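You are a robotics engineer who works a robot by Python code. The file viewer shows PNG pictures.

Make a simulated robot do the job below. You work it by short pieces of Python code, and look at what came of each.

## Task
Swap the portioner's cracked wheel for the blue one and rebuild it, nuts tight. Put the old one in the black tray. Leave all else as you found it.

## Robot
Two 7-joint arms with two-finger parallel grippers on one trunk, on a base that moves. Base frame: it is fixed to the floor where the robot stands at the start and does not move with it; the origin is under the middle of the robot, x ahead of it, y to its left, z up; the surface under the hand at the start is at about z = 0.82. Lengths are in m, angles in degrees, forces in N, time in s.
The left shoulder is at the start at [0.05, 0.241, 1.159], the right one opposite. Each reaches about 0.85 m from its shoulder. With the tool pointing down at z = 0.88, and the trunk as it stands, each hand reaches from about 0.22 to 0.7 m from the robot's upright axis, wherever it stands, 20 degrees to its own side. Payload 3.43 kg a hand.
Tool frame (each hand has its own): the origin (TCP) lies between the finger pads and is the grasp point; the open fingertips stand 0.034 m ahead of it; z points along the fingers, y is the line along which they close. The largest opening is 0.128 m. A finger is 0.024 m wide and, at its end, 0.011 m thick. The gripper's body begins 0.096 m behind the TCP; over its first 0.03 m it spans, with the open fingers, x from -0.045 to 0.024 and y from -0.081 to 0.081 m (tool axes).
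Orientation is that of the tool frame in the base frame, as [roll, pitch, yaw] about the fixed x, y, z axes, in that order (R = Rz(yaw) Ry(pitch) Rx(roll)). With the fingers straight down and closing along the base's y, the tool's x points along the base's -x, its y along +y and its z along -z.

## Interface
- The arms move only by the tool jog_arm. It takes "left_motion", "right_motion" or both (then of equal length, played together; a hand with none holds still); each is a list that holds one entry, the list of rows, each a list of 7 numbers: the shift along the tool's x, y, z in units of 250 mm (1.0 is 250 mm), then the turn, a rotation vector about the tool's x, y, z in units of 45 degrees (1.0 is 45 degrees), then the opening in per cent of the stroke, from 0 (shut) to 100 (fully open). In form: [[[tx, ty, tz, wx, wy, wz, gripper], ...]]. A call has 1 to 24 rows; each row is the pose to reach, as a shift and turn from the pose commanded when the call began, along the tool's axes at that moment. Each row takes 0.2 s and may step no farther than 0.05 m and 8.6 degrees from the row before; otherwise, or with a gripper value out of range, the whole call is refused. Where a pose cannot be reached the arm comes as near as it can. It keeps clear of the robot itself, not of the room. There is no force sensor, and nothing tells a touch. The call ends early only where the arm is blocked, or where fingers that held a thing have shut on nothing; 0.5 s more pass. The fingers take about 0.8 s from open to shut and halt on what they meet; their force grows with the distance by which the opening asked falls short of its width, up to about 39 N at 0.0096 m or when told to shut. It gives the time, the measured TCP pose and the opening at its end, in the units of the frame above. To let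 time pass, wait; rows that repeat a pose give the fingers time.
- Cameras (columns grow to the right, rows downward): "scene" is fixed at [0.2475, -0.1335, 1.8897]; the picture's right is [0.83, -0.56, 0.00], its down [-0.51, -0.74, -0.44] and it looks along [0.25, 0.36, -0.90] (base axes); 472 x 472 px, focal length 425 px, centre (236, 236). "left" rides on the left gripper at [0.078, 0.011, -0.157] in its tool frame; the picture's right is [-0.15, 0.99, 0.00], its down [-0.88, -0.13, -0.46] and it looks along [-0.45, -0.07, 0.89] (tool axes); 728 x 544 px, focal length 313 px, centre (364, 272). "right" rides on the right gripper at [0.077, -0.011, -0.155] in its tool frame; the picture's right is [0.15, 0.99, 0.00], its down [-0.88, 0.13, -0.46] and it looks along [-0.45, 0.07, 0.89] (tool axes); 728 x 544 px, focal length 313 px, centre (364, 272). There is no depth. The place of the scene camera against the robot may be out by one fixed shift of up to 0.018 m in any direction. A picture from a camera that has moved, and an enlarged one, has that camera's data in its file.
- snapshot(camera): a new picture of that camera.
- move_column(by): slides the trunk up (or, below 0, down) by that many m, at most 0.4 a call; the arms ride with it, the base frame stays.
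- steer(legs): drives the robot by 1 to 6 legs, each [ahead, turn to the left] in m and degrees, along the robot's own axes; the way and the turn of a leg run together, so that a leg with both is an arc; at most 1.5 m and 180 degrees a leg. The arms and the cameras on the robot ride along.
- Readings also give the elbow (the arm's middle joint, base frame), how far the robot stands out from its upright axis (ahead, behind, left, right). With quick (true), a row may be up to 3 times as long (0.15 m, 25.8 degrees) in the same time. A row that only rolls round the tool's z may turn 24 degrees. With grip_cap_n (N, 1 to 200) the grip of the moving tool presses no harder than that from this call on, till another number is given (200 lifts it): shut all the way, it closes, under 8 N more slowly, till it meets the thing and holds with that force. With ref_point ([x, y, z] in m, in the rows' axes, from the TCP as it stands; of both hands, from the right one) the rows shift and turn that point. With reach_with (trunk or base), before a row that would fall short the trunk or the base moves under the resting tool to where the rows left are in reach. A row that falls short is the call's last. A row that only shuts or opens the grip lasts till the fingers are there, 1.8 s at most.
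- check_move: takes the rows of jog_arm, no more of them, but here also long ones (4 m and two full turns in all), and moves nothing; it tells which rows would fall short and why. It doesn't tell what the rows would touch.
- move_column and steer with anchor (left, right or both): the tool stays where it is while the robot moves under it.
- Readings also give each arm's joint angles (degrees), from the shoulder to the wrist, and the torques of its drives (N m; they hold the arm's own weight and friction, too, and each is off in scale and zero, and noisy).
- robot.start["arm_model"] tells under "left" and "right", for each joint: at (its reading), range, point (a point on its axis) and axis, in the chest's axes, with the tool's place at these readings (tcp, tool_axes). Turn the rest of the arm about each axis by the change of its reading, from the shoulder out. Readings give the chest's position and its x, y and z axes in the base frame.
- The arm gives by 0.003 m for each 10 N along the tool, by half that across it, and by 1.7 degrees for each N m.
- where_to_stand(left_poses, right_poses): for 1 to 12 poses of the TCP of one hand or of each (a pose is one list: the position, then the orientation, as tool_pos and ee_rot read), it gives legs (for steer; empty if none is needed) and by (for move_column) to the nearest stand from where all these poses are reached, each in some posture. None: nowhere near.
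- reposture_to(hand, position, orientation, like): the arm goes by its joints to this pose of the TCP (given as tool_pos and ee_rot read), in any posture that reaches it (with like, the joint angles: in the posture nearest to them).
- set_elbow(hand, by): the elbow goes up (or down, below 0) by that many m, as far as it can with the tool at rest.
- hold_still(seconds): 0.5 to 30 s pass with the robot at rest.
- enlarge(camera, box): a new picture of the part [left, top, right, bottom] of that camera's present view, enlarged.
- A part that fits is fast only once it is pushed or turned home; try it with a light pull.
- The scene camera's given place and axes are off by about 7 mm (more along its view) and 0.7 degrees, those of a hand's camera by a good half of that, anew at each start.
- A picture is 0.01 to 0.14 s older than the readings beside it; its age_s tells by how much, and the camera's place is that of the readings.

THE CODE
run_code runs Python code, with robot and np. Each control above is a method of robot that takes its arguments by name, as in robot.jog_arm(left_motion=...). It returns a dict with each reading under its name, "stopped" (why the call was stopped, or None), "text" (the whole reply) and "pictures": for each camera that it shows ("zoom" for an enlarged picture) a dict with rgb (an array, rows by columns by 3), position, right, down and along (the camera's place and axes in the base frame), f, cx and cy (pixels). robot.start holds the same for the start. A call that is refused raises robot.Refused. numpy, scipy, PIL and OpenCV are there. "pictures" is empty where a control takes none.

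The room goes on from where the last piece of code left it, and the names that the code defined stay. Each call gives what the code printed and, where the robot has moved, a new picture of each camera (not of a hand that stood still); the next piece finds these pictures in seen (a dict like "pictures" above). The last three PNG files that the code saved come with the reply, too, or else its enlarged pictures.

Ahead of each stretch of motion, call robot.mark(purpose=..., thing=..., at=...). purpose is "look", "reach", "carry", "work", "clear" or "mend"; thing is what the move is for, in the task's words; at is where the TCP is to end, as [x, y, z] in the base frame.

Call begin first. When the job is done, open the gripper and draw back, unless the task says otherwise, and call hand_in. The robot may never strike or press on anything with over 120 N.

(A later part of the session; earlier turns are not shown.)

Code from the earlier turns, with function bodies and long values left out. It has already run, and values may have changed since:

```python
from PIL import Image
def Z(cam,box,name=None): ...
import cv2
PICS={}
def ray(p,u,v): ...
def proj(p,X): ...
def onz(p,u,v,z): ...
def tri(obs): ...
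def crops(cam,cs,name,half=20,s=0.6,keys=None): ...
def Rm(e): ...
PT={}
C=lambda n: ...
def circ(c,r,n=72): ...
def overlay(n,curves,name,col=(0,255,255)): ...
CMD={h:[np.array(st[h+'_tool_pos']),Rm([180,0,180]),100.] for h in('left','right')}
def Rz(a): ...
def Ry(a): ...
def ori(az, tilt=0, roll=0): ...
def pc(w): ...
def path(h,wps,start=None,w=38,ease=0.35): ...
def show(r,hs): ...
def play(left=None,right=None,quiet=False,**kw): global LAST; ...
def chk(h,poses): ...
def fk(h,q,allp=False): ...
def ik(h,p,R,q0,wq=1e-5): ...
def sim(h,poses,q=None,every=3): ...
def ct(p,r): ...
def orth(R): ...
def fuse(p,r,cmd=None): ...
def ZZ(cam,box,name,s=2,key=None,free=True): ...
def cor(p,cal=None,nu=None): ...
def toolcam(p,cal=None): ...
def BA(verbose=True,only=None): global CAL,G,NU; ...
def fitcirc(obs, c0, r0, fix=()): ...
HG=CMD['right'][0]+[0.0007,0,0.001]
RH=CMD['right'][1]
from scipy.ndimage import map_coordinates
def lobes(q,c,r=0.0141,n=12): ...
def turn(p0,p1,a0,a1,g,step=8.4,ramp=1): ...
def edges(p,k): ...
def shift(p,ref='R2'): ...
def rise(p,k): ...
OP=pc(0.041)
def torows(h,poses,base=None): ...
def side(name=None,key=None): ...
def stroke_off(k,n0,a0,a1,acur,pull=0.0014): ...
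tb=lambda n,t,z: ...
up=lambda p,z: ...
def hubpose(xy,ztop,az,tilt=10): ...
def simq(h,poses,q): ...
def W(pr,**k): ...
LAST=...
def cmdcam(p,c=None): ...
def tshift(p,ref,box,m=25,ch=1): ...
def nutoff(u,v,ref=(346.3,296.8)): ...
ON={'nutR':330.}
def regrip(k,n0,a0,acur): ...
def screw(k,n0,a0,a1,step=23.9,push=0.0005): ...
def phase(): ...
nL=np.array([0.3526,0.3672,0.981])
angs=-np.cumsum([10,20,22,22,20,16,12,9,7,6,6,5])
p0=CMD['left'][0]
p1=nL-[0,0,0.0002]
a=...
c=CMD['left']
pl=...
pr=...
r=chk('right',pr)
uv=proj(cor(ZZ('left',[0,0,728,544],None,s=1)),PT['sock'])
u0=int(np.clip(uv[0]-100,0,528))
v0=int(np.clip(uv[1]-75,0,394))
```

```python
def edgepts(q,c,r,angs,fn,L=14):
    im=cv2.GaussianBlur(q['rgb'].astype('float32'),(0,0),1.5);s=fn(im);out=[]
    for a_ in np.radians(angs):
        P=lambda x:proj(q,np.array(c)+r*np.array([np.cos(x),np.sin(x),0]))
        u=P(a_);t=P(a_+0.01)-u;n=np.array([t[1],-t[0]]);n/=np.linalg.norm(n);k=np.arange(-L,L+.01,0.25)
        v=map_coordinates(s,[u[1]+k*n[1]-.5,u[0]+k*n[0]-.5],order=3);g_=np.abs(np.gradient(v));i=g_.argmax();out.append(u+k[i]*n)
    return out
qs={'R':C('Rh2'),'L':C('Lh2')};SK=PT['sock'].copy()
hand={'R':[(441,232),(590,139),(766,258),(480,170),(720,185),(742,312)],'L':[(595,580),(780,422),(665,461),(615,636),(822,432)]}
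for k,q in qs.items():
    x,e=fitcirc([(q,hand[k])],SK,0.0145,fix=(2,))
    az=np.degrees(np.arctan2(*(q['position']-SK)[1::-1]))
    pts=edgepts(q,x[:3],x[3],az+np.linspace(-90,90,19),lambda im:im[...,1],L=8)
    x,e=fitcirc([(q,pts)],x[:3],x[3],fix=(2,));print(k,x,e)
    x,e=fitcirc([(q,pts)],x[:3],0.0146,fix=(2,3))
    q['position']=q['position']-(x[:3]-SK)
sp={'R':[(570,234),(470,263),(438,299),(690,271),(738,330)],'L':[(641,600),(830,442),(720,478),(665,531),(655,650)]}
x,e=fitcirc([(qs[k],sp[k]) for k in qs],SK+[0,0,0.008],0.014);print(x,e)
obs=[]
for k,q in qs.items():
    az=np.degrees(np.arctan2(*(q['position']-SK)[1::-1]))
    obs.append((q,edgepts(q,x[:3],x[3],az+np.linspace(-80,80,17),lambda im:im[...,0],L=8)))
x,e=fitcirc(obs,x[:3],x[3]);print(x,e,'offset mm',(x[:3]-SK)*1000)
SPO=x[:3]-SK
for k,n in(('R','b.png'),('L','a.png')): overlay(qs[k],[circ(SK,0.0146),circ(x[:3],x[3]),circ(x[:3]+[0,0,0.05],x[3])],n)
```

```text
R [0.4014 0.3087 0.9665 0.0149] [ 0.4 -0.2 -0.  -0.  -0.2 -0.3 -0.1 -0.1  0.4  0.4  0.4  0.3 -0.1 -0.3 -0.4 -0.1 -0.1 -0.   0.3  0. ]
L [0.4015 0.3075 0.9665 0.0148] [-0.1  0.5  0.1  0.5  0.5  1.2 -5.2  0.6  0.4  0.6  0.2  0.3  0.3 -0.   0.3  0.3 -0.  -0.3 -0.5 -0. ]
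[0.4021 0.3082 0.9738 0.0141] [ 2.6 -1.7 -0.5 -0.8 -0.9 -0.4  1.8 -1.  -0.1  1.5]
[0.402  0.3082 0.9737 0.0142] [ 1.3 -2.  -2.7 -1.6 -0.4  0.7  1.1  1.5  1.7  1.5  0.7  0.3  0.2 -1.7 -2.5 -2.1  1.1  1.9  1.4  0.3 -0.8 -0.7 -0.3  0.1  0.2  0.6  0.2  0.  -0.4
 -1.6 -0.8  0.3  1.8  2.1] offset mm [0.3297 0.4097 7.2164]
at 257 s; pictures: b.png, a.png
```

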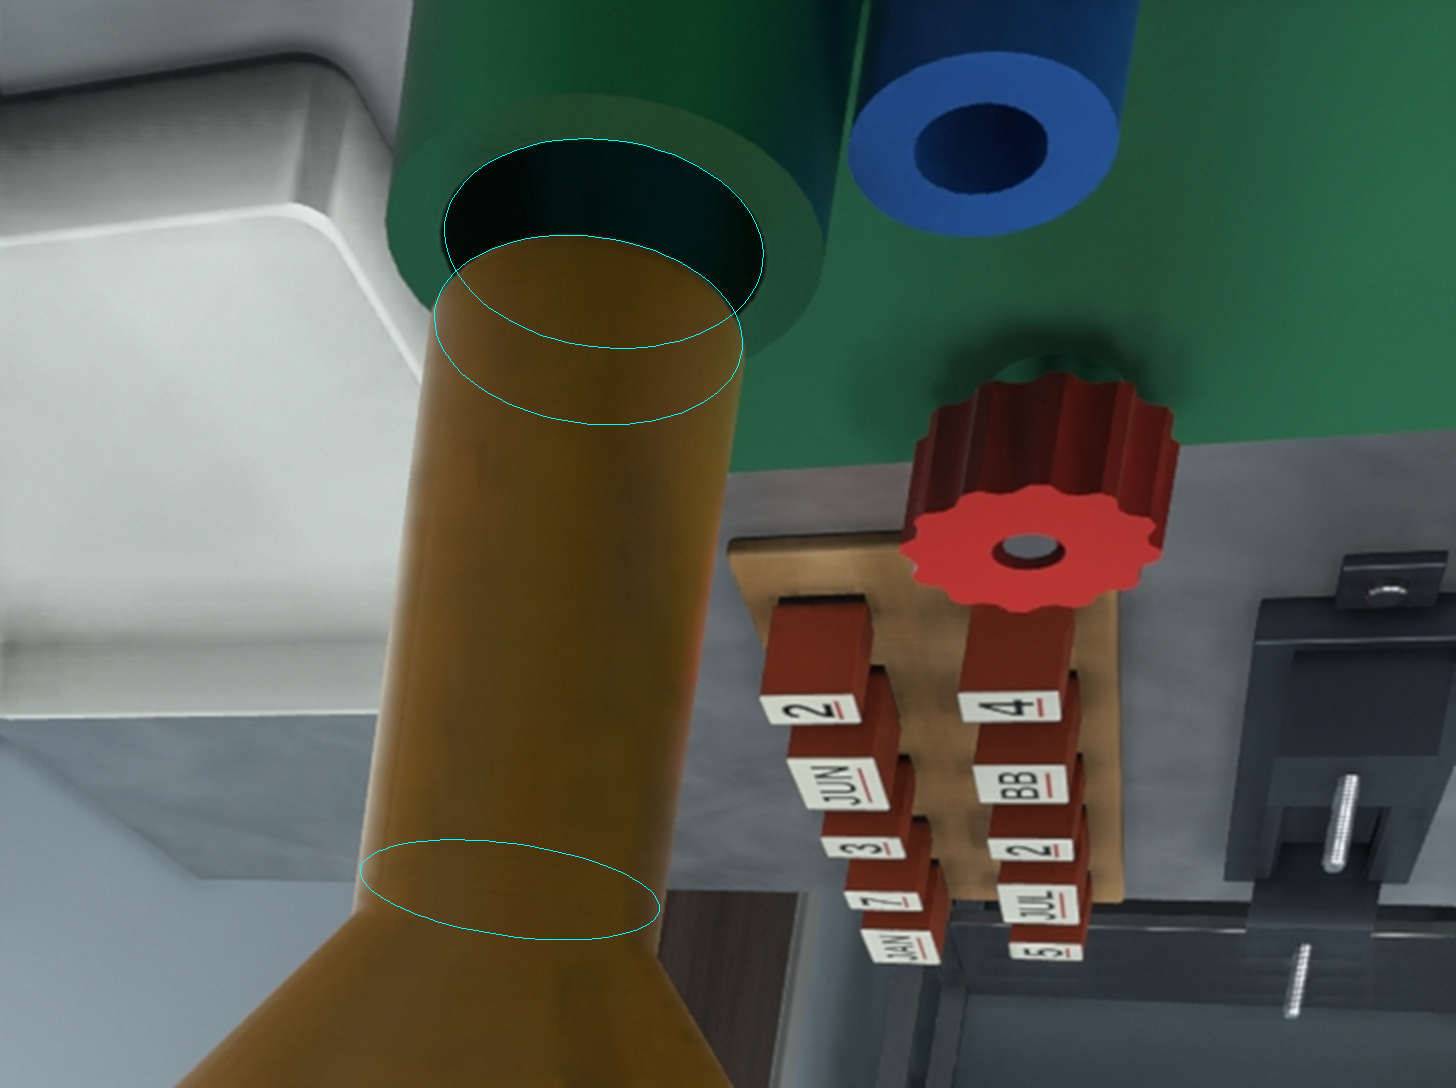

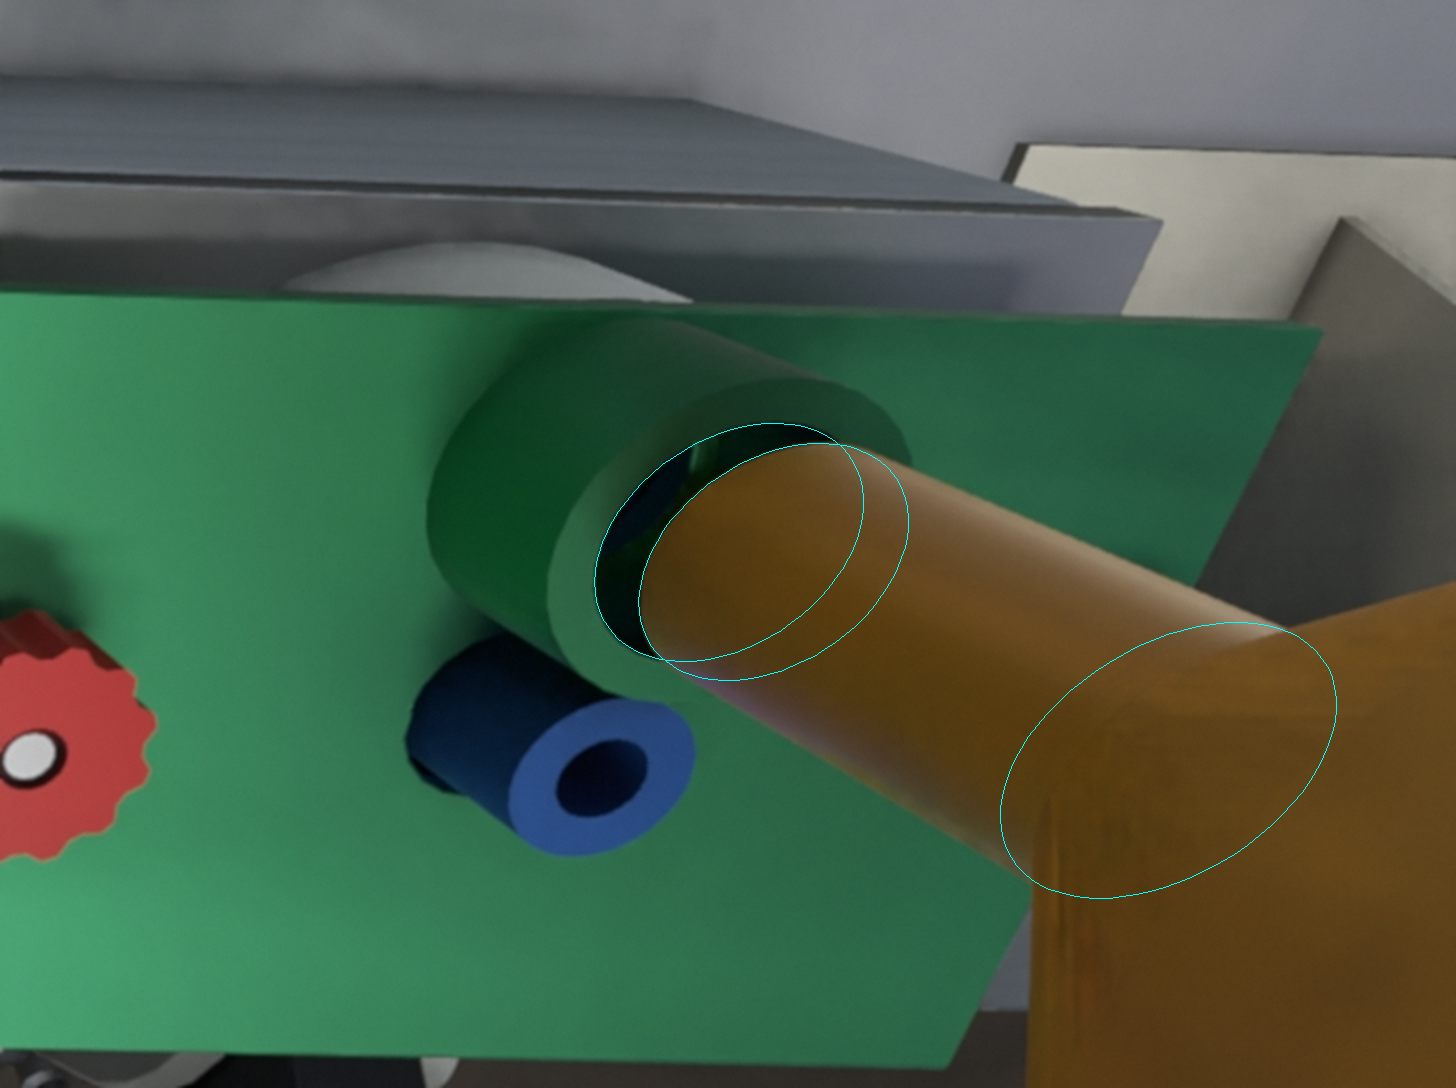

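```python
HG2=HG+[-0.0003,-0.0004,0]
play(right=path('right',[dict(p=HG2+[0,0,0.027],v=0.015),dict(p=HG2+[0,0,0.0205],v=0.015)]))
ZZ('right',[300,0,540,180],'b.png',s=1.5,free=False);ZZ('left',[u0,v0,u0+200,v0+150],'a.png',s=1.5);
```

```text
t=258.1 right pos [0.4015, 0.309, 1.0833] rot [-179.8, 68.1, -100.0] open 0.0991 | err mm [-0.5  1.2  0.2] deg [-0.   0.  -0.3] 
   q [96.5, -2.6, -94.4, 90.5, -118.2, 21.2, -142.4] tq [11.3, -0.25, 7.69, -1.04, -0.4, -0.85, 0.07] chest z 1.1607 stopped None
at 258 s; pictures: scene, right, b.png, a.png
```

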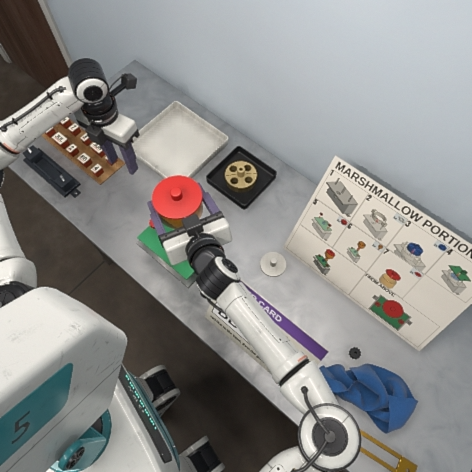

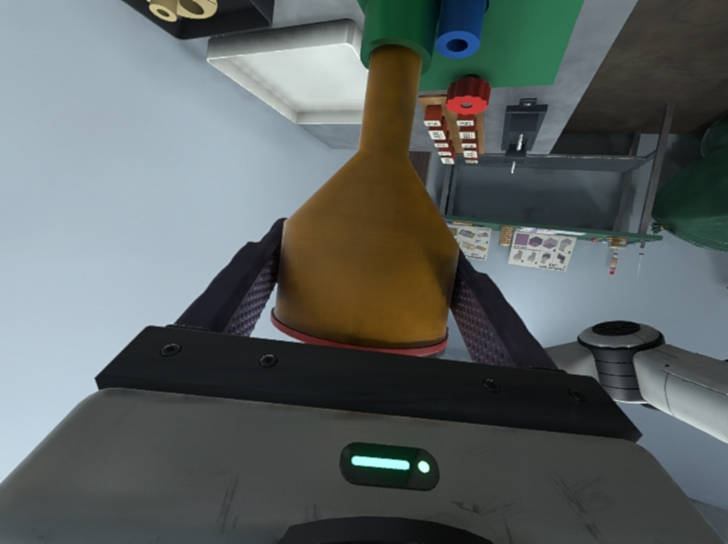

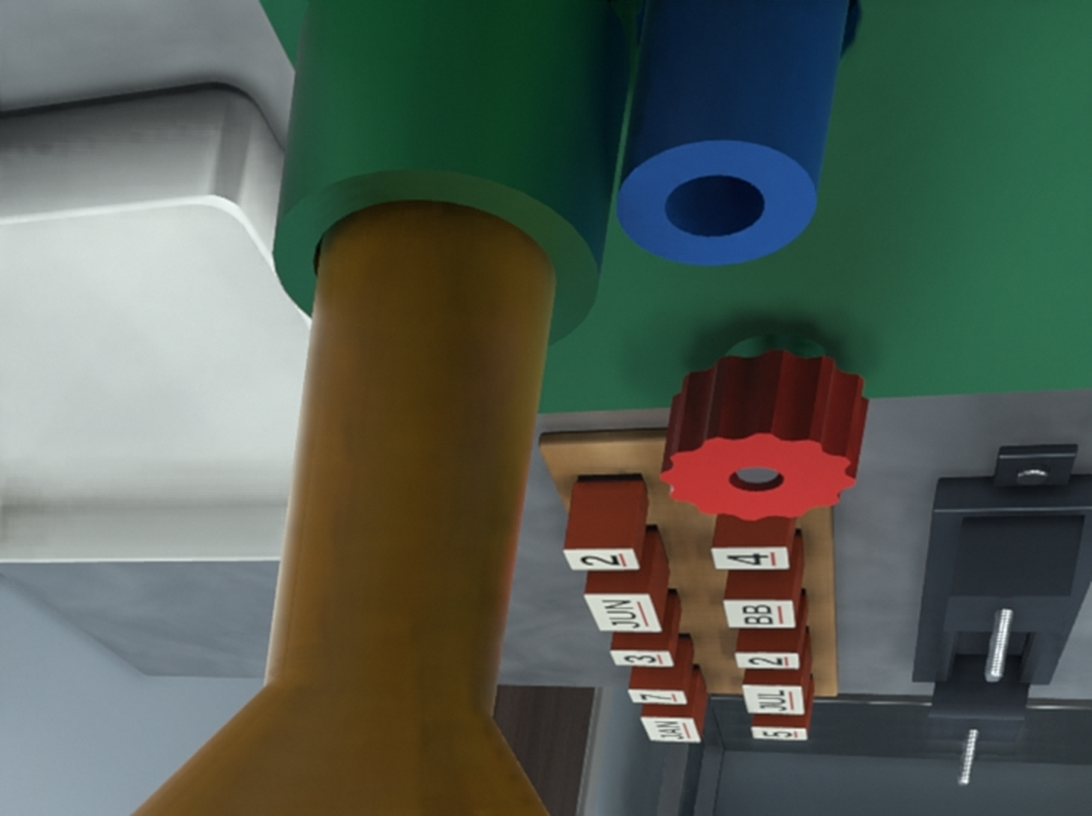

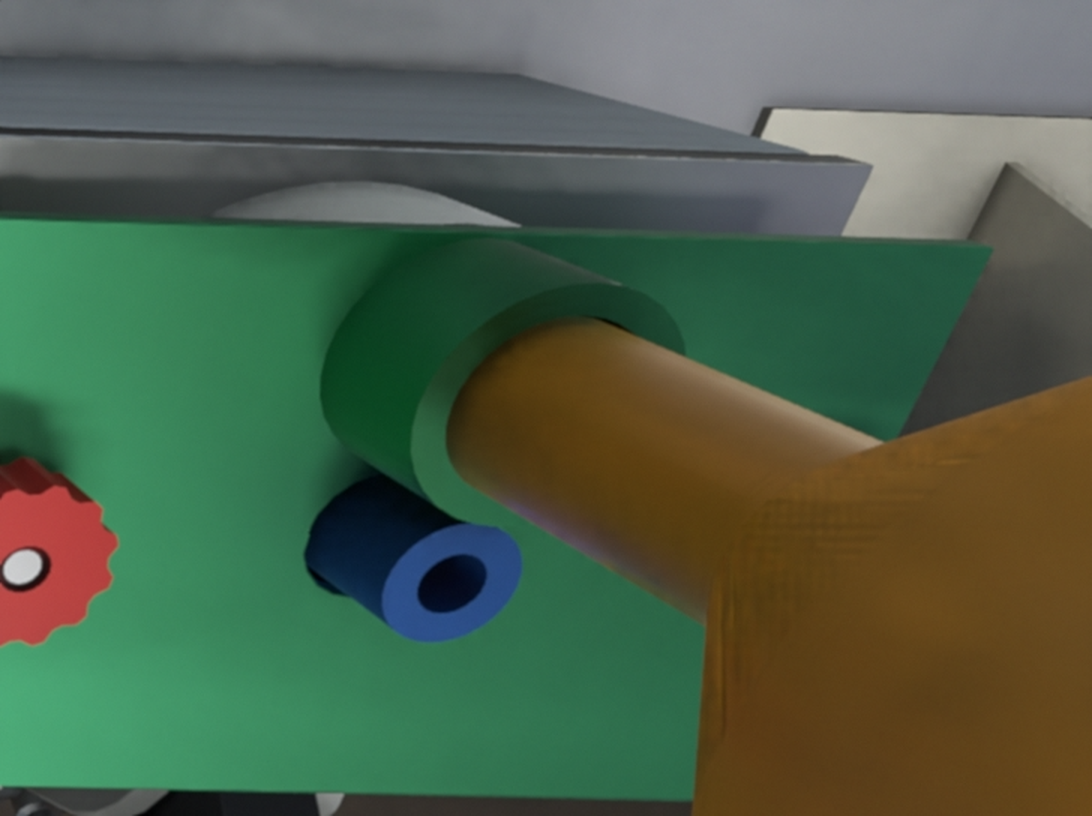

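```python
robot.mark(purpose='work',thing='hopper',at=list(map(float,HG)))
HG3=HG+[0,-0.0003,0]
play(right=path('right',[dict(p=HG3+[0,0,0.004],v=0.03),dict(p=HG3+[0,0,-0.002],v=0.012)]))
p=ZZ('right',[330,0,570,180],None,key='Rhop3',free=False)
Image.fromarray(np.hstack([PICS['Rhop0']['rgb'][:,:960],p['rgb'][:,:960]])).save('b.png')
def ts(p,ref,box,m=30):
    g=lambda q:cv2.GaussianBlur((q['rgb'][...,0].astype('float32')-q['rgb'][...,2])/(q['rgb'].astype('float32').sum(2)+30),(0,0),1.5)
    a0,b0,a1,b1=box;r=cv2.matchTemplate(g(p)[b0-m:b1+m,a0-m:a1+m],g(ref)[b0:b1,a0:a1],cv2.TM_CCOEFF_NORMED);j,i=np.unravel_index(r.argmax(),r.shape);return int(i-m),int(j-m),round(float(r.max()),2)
print('neck',ts(p,PICS['Rhop0'],(60,850,560,1040)),'nut',ts(p,PICS['Rhop0'],(670,660,960,850)))
```

```text
t=259.9 right pos [0.4027, 0.3087, 1.0622] rot [-179.7, 68.2, -99.8] open 0.0991 | err mm [0.4 0.8 1.6] deg [ 0.1 -0.1 -0.2] 
   q [93.2, -2.7, -94.9, 90.4, -122.4, 21.0, -141.5] tq [10.96, -0.88, 5.38, -0.15, 0.01, -0.26, 0.05] chest z 1.1608 stopped None
neck (-2, -2, 0.99) nut (6, -5, 0.93)
at 260 s; pictures: scene, right, b.png
```

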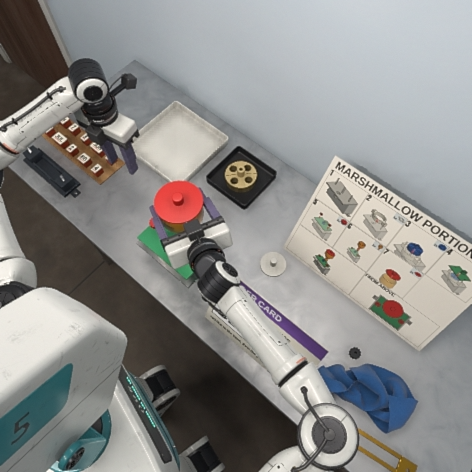

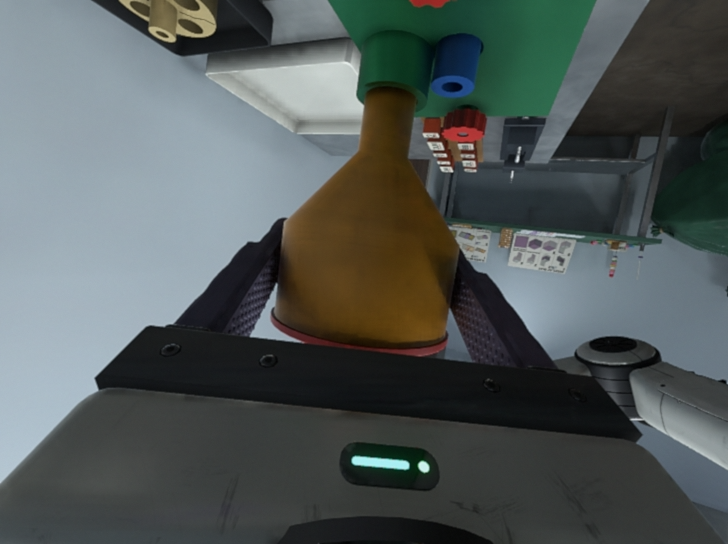

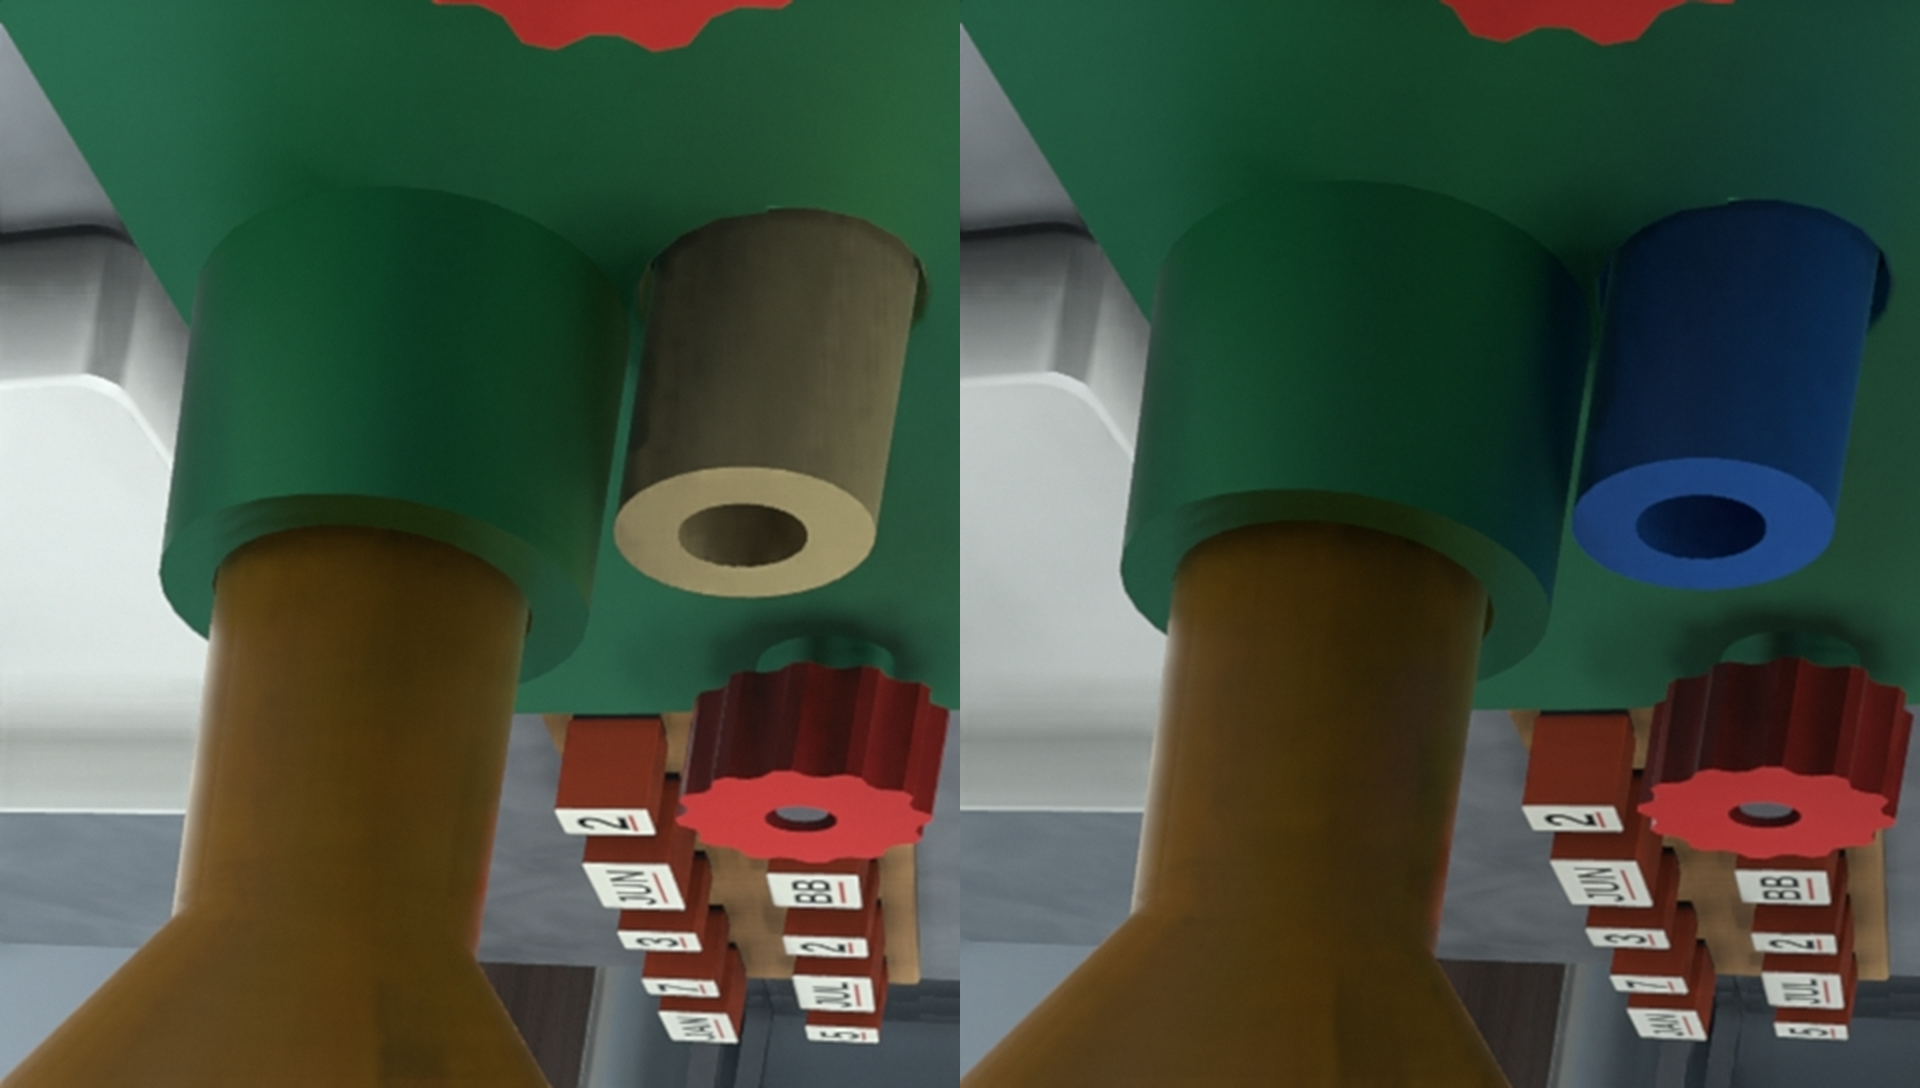

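```python
def lidpos():
    p=ZZ('left',[u0,v0,u0+200,v0+150],None);return p
La=lidpos()
play(right=path('right',[dict(p=HG3+[0,0,-0.0042],v=0.01)]))
p=ZZ('right',[330,0,570,180],'b.png',key='Rhop4',free=False)
print('neck',ts(p,PICS['Rhop0'],(60,850,560,1040)),'nut',ts(p,PICS['Rhop0'],(670,660,960,850)))
Lb=lidpos();print('left view',ts(Lb,La,(800,450,1300,900)));Image.fromarray(Lb['rgb']).save('a.png')
```

```text
t=260.6 right pos [0.4025, 0.3085, 1.0622] rot [-179.4, 68.4, -99.6] open 0.0991 | err mm [0.2 0.6 3.8] deg [ 0.3 -0.2 -0.2] 
   q [93.0, -2.6, -94.8, 90.5, -122.7, 21.0, -141.4] tq [9.06, -0.82, 4.35, 0.48, -0.05, 0.19, 0.12] chest z 1.1608 stopped None
neck (-2, -2, 0.99) nut (5, -5, 0.94)
left view (-1, -3, 1.0)
at 261 s; pictures: scene, b.png, a.png
```

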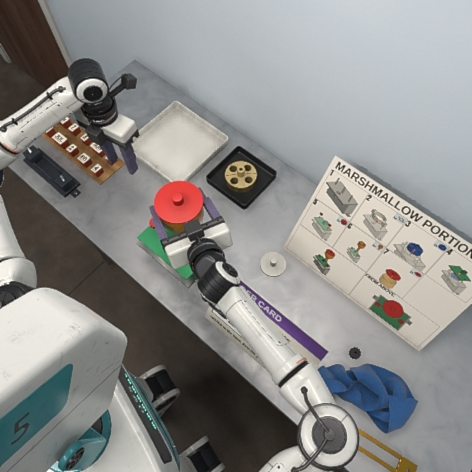

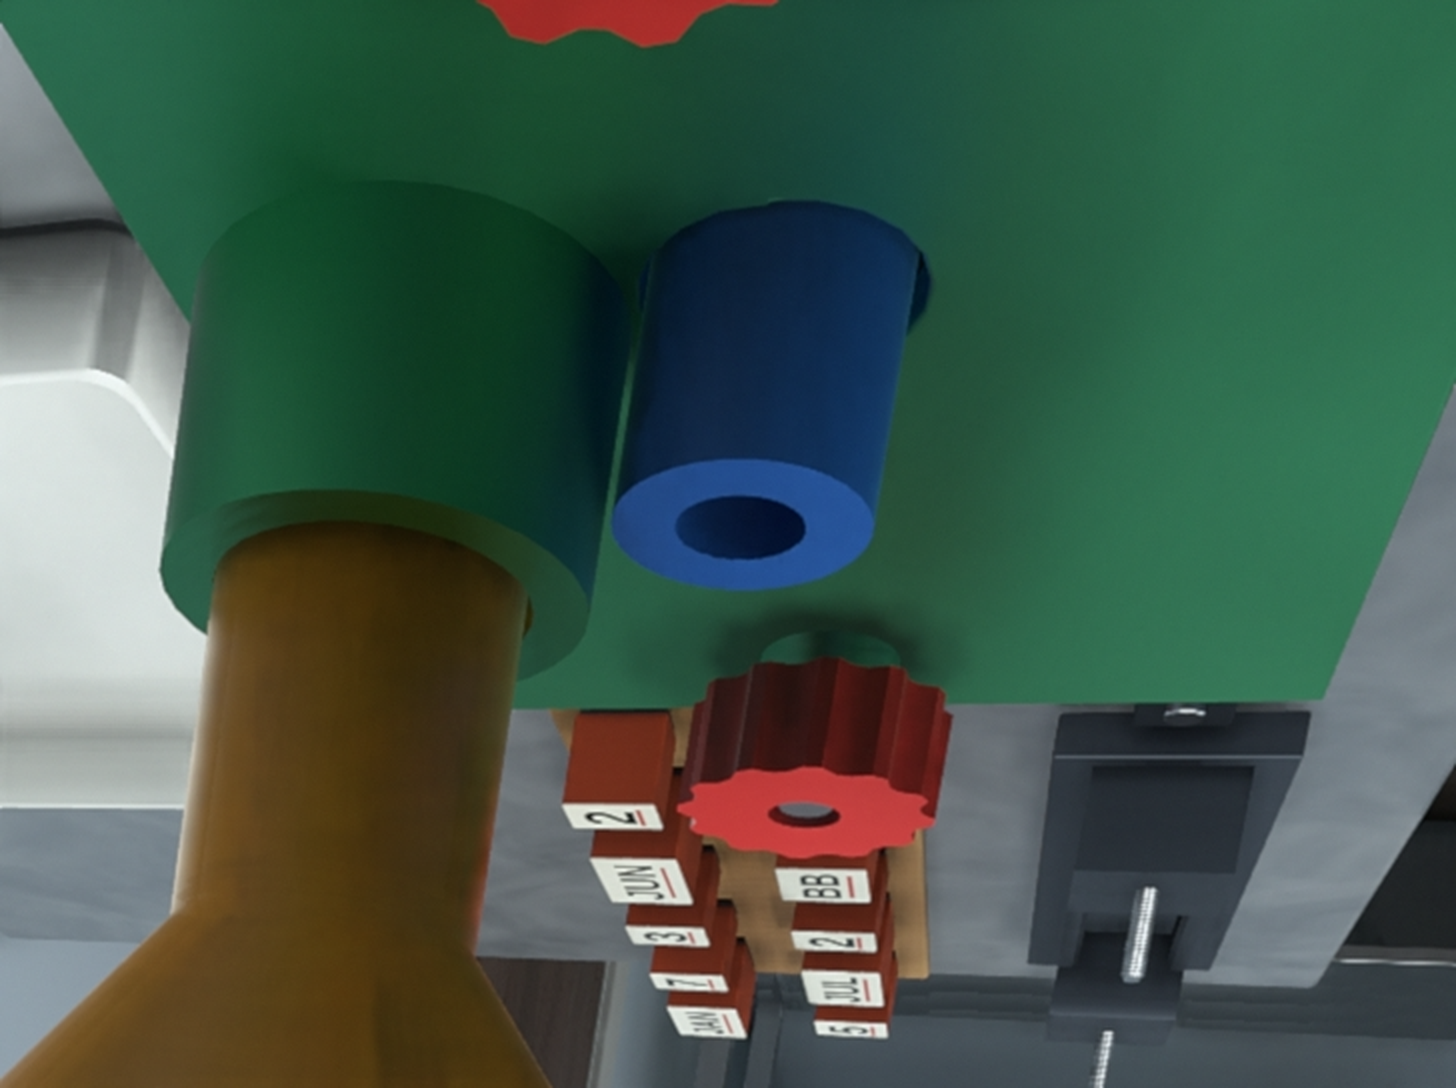

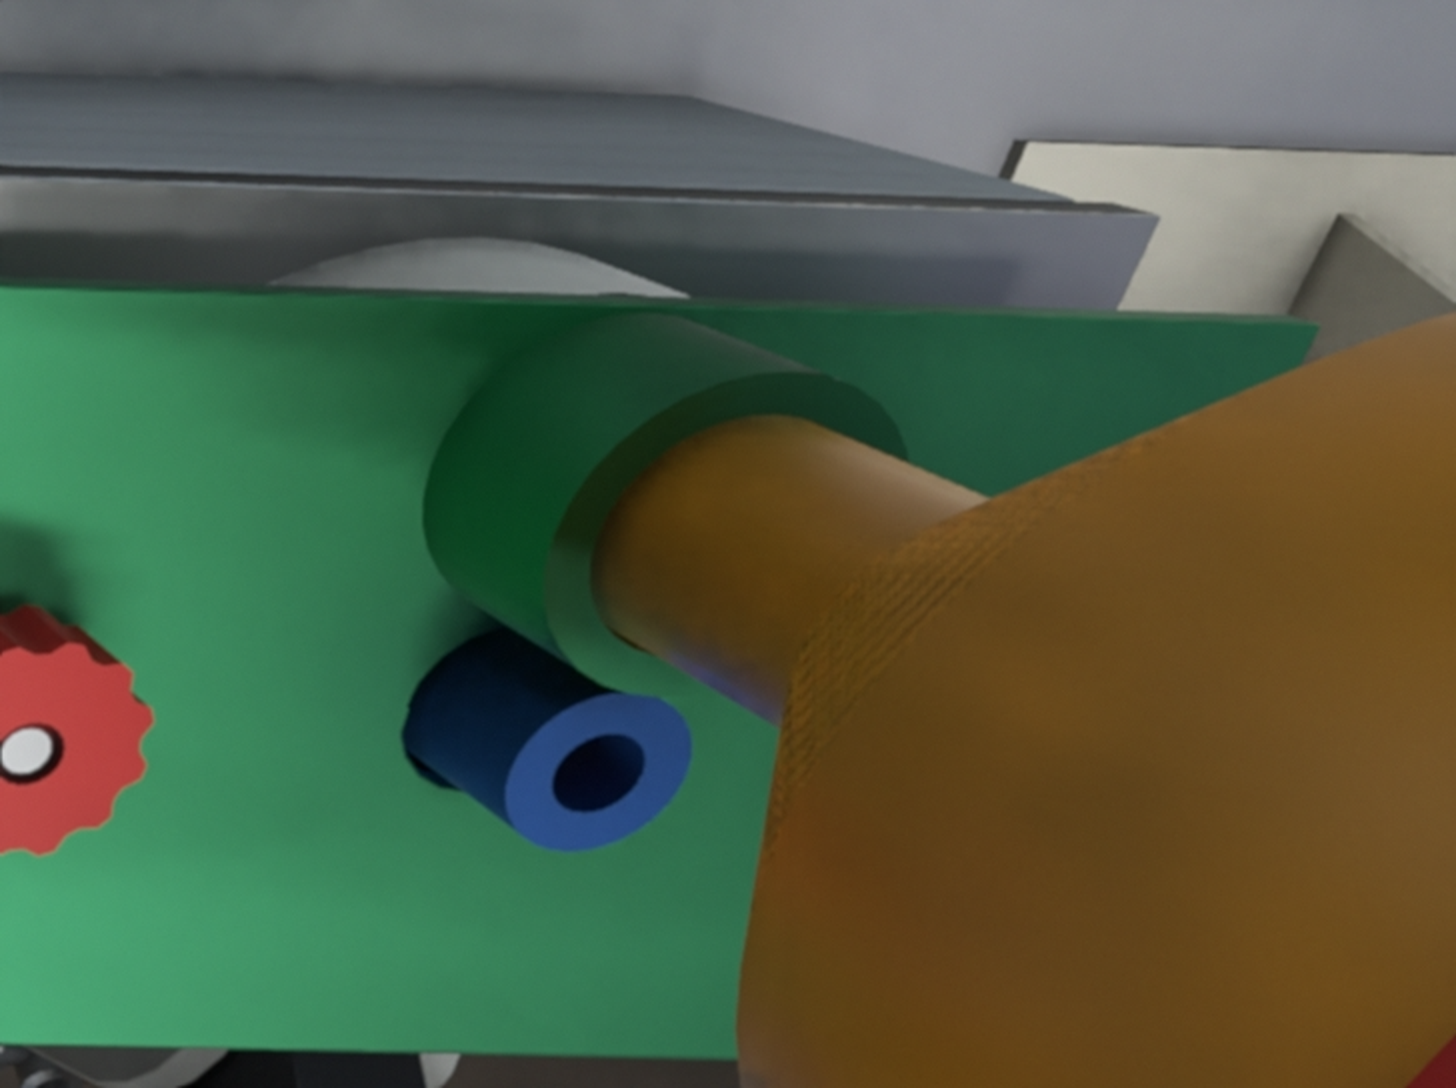

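```python
h=HG3+[-0.0002,0,-0.0006];back=h-RH[:,2]*0.15+[0,0,0.01]
robot.mark(purpose='clear',thing='hopper',at=list(map(float,back)))
ps=path('right',[dict(p=h-RH[:,2]*0.05-[0,0,0.006],v=0.1),dict(p=back,v=0.15)],start=[h,RH,100])
r=chk('right',ps);assert 'every row' in r['text']
play(right=[(h,RH,0),(h,RH,100)]+ps)
p=ZZ('scene',[125,175,235,285],None,key='S9')
Image.fromarray(np.hstack([PICS['S0']['rgb'],p['rgb']])).save('a.png')
print('lid shift px',ts(p,PICS['S0'],(240,40,690,430),m=20))
ZZ('right',[230,0,630,300],'b.png',key='R9')
s9=robot.snapshot(camera='scene')['pictures']['scene']['rgb']
Image.fromarray(np.hstack([robot.start['pictures']['scene']['rgb'],s9])).resize((1888,944),Image.LANCZOS).save('c.png')
```

```text
every row is in reach
t=263.5 right pos [0.3784, 0.1705, 1.1278] rot [-179.5, 68.4, -99.6] open 0.1278 | err mm [ 0.3 -0.3 -0.2] deg [ 0.3 -0.2 -0.2] 
   q [103.5, 23.3, -92.8, 116.8, -111.1, 22.4, -144.0] tq [10.92, 0.74, 6.51, -1.8, -0.22, -0.81, 0.02] chest z 1.1607 stopped None
lid shift px (0, -1, 1.0)
at 263 s; pictures: scene, right, a.png, b.png, c.png
```

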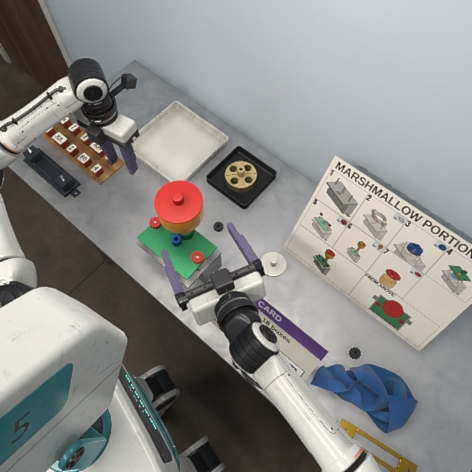

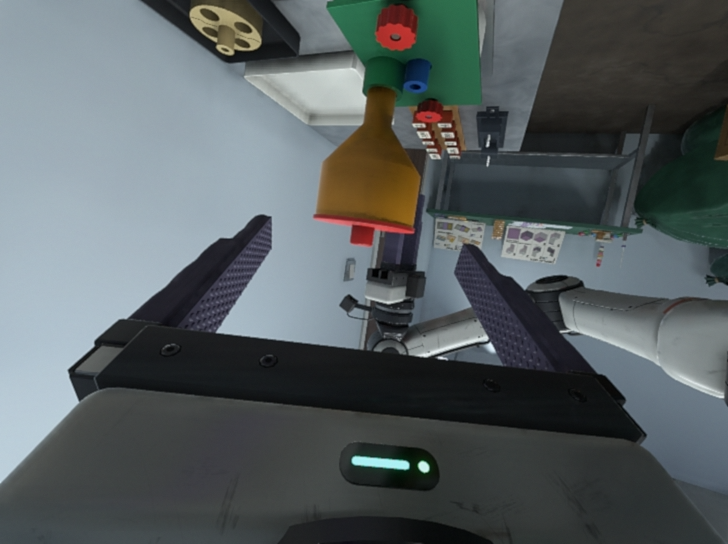

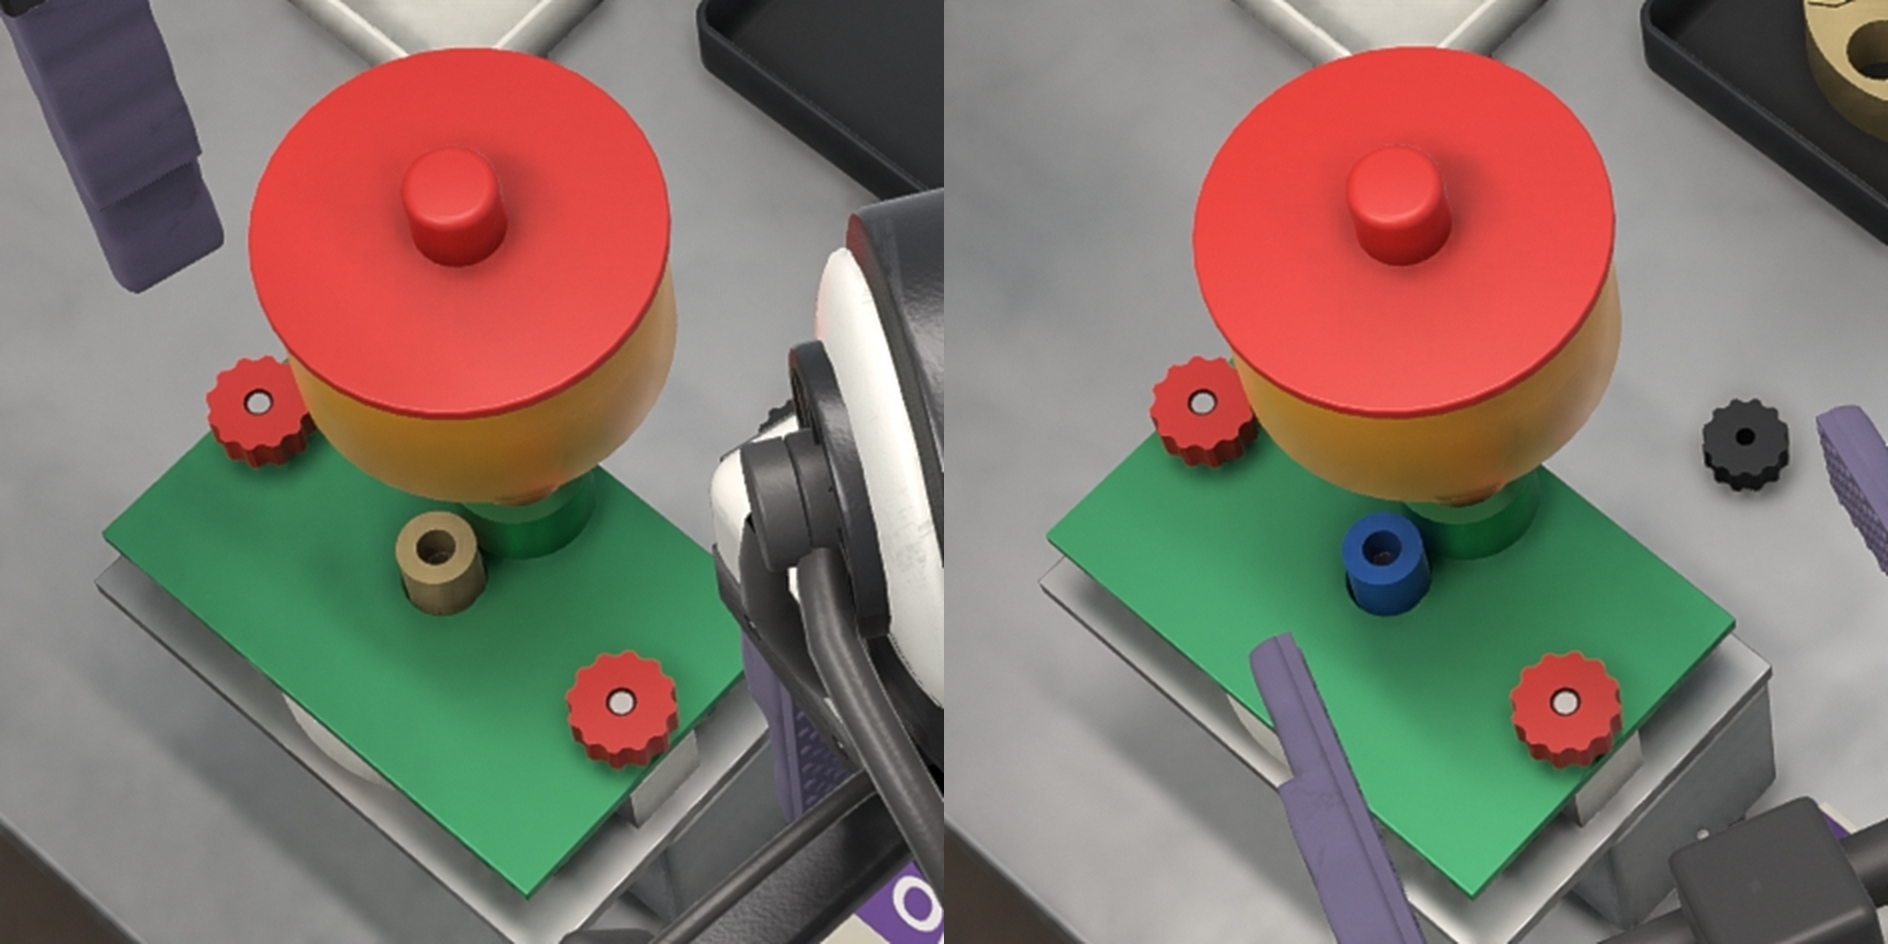

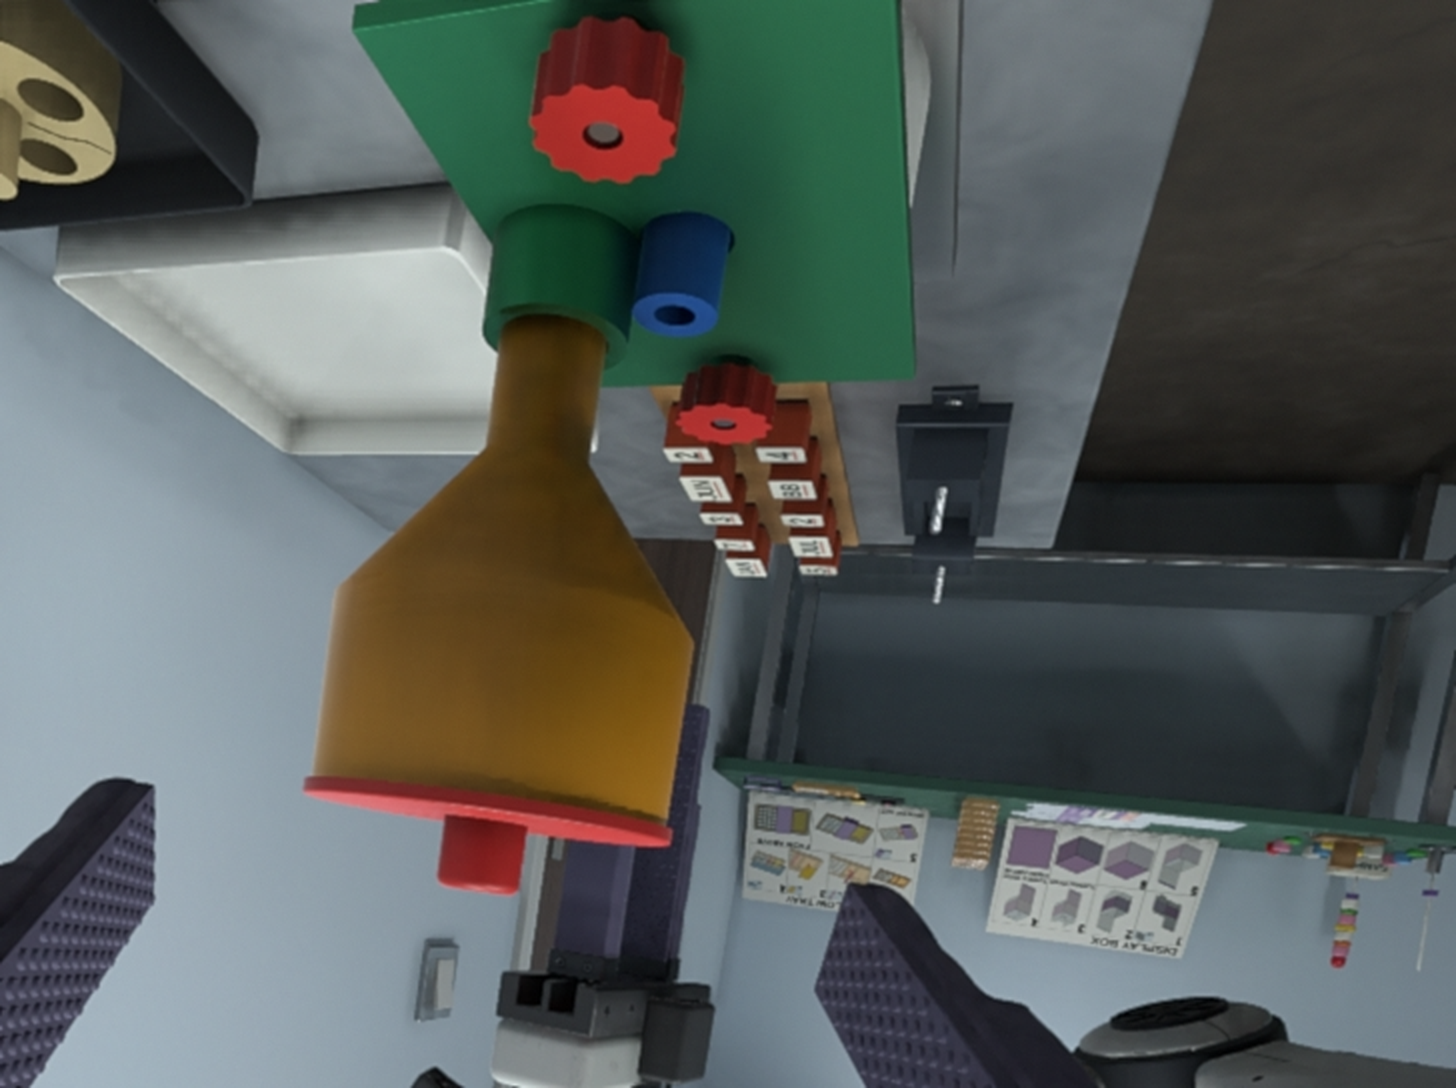

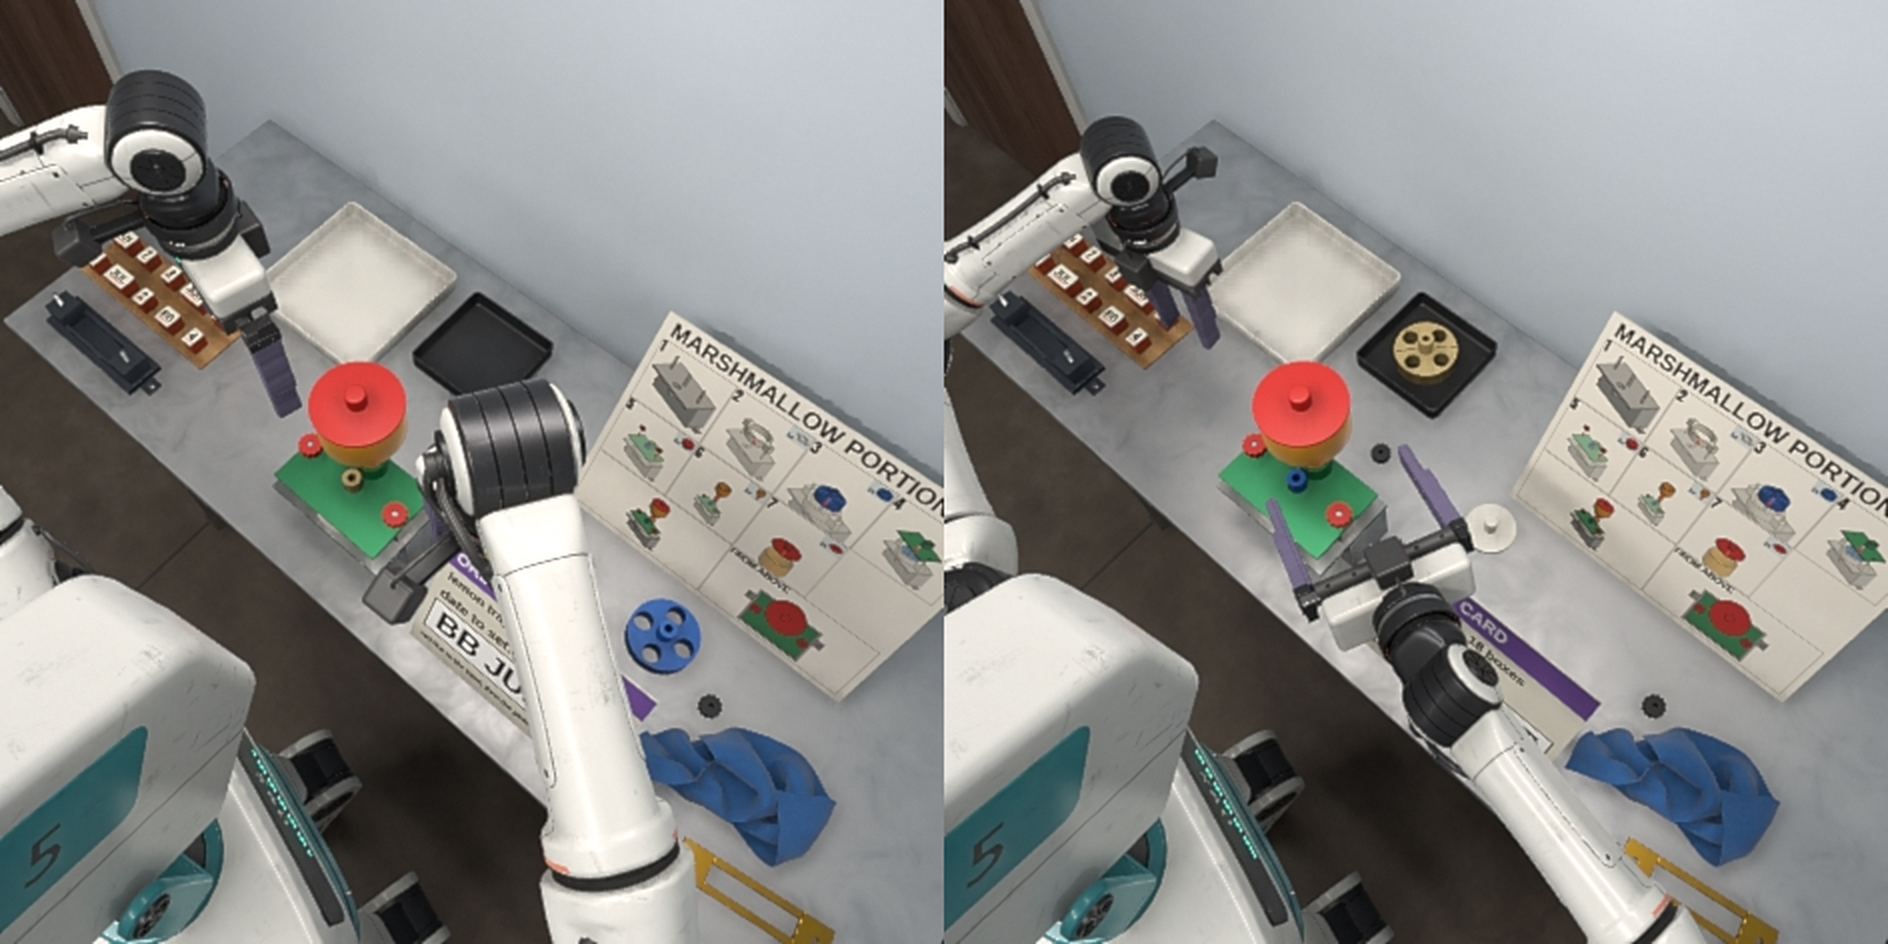

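Request:
hand_in()

```text
Handed in.
```

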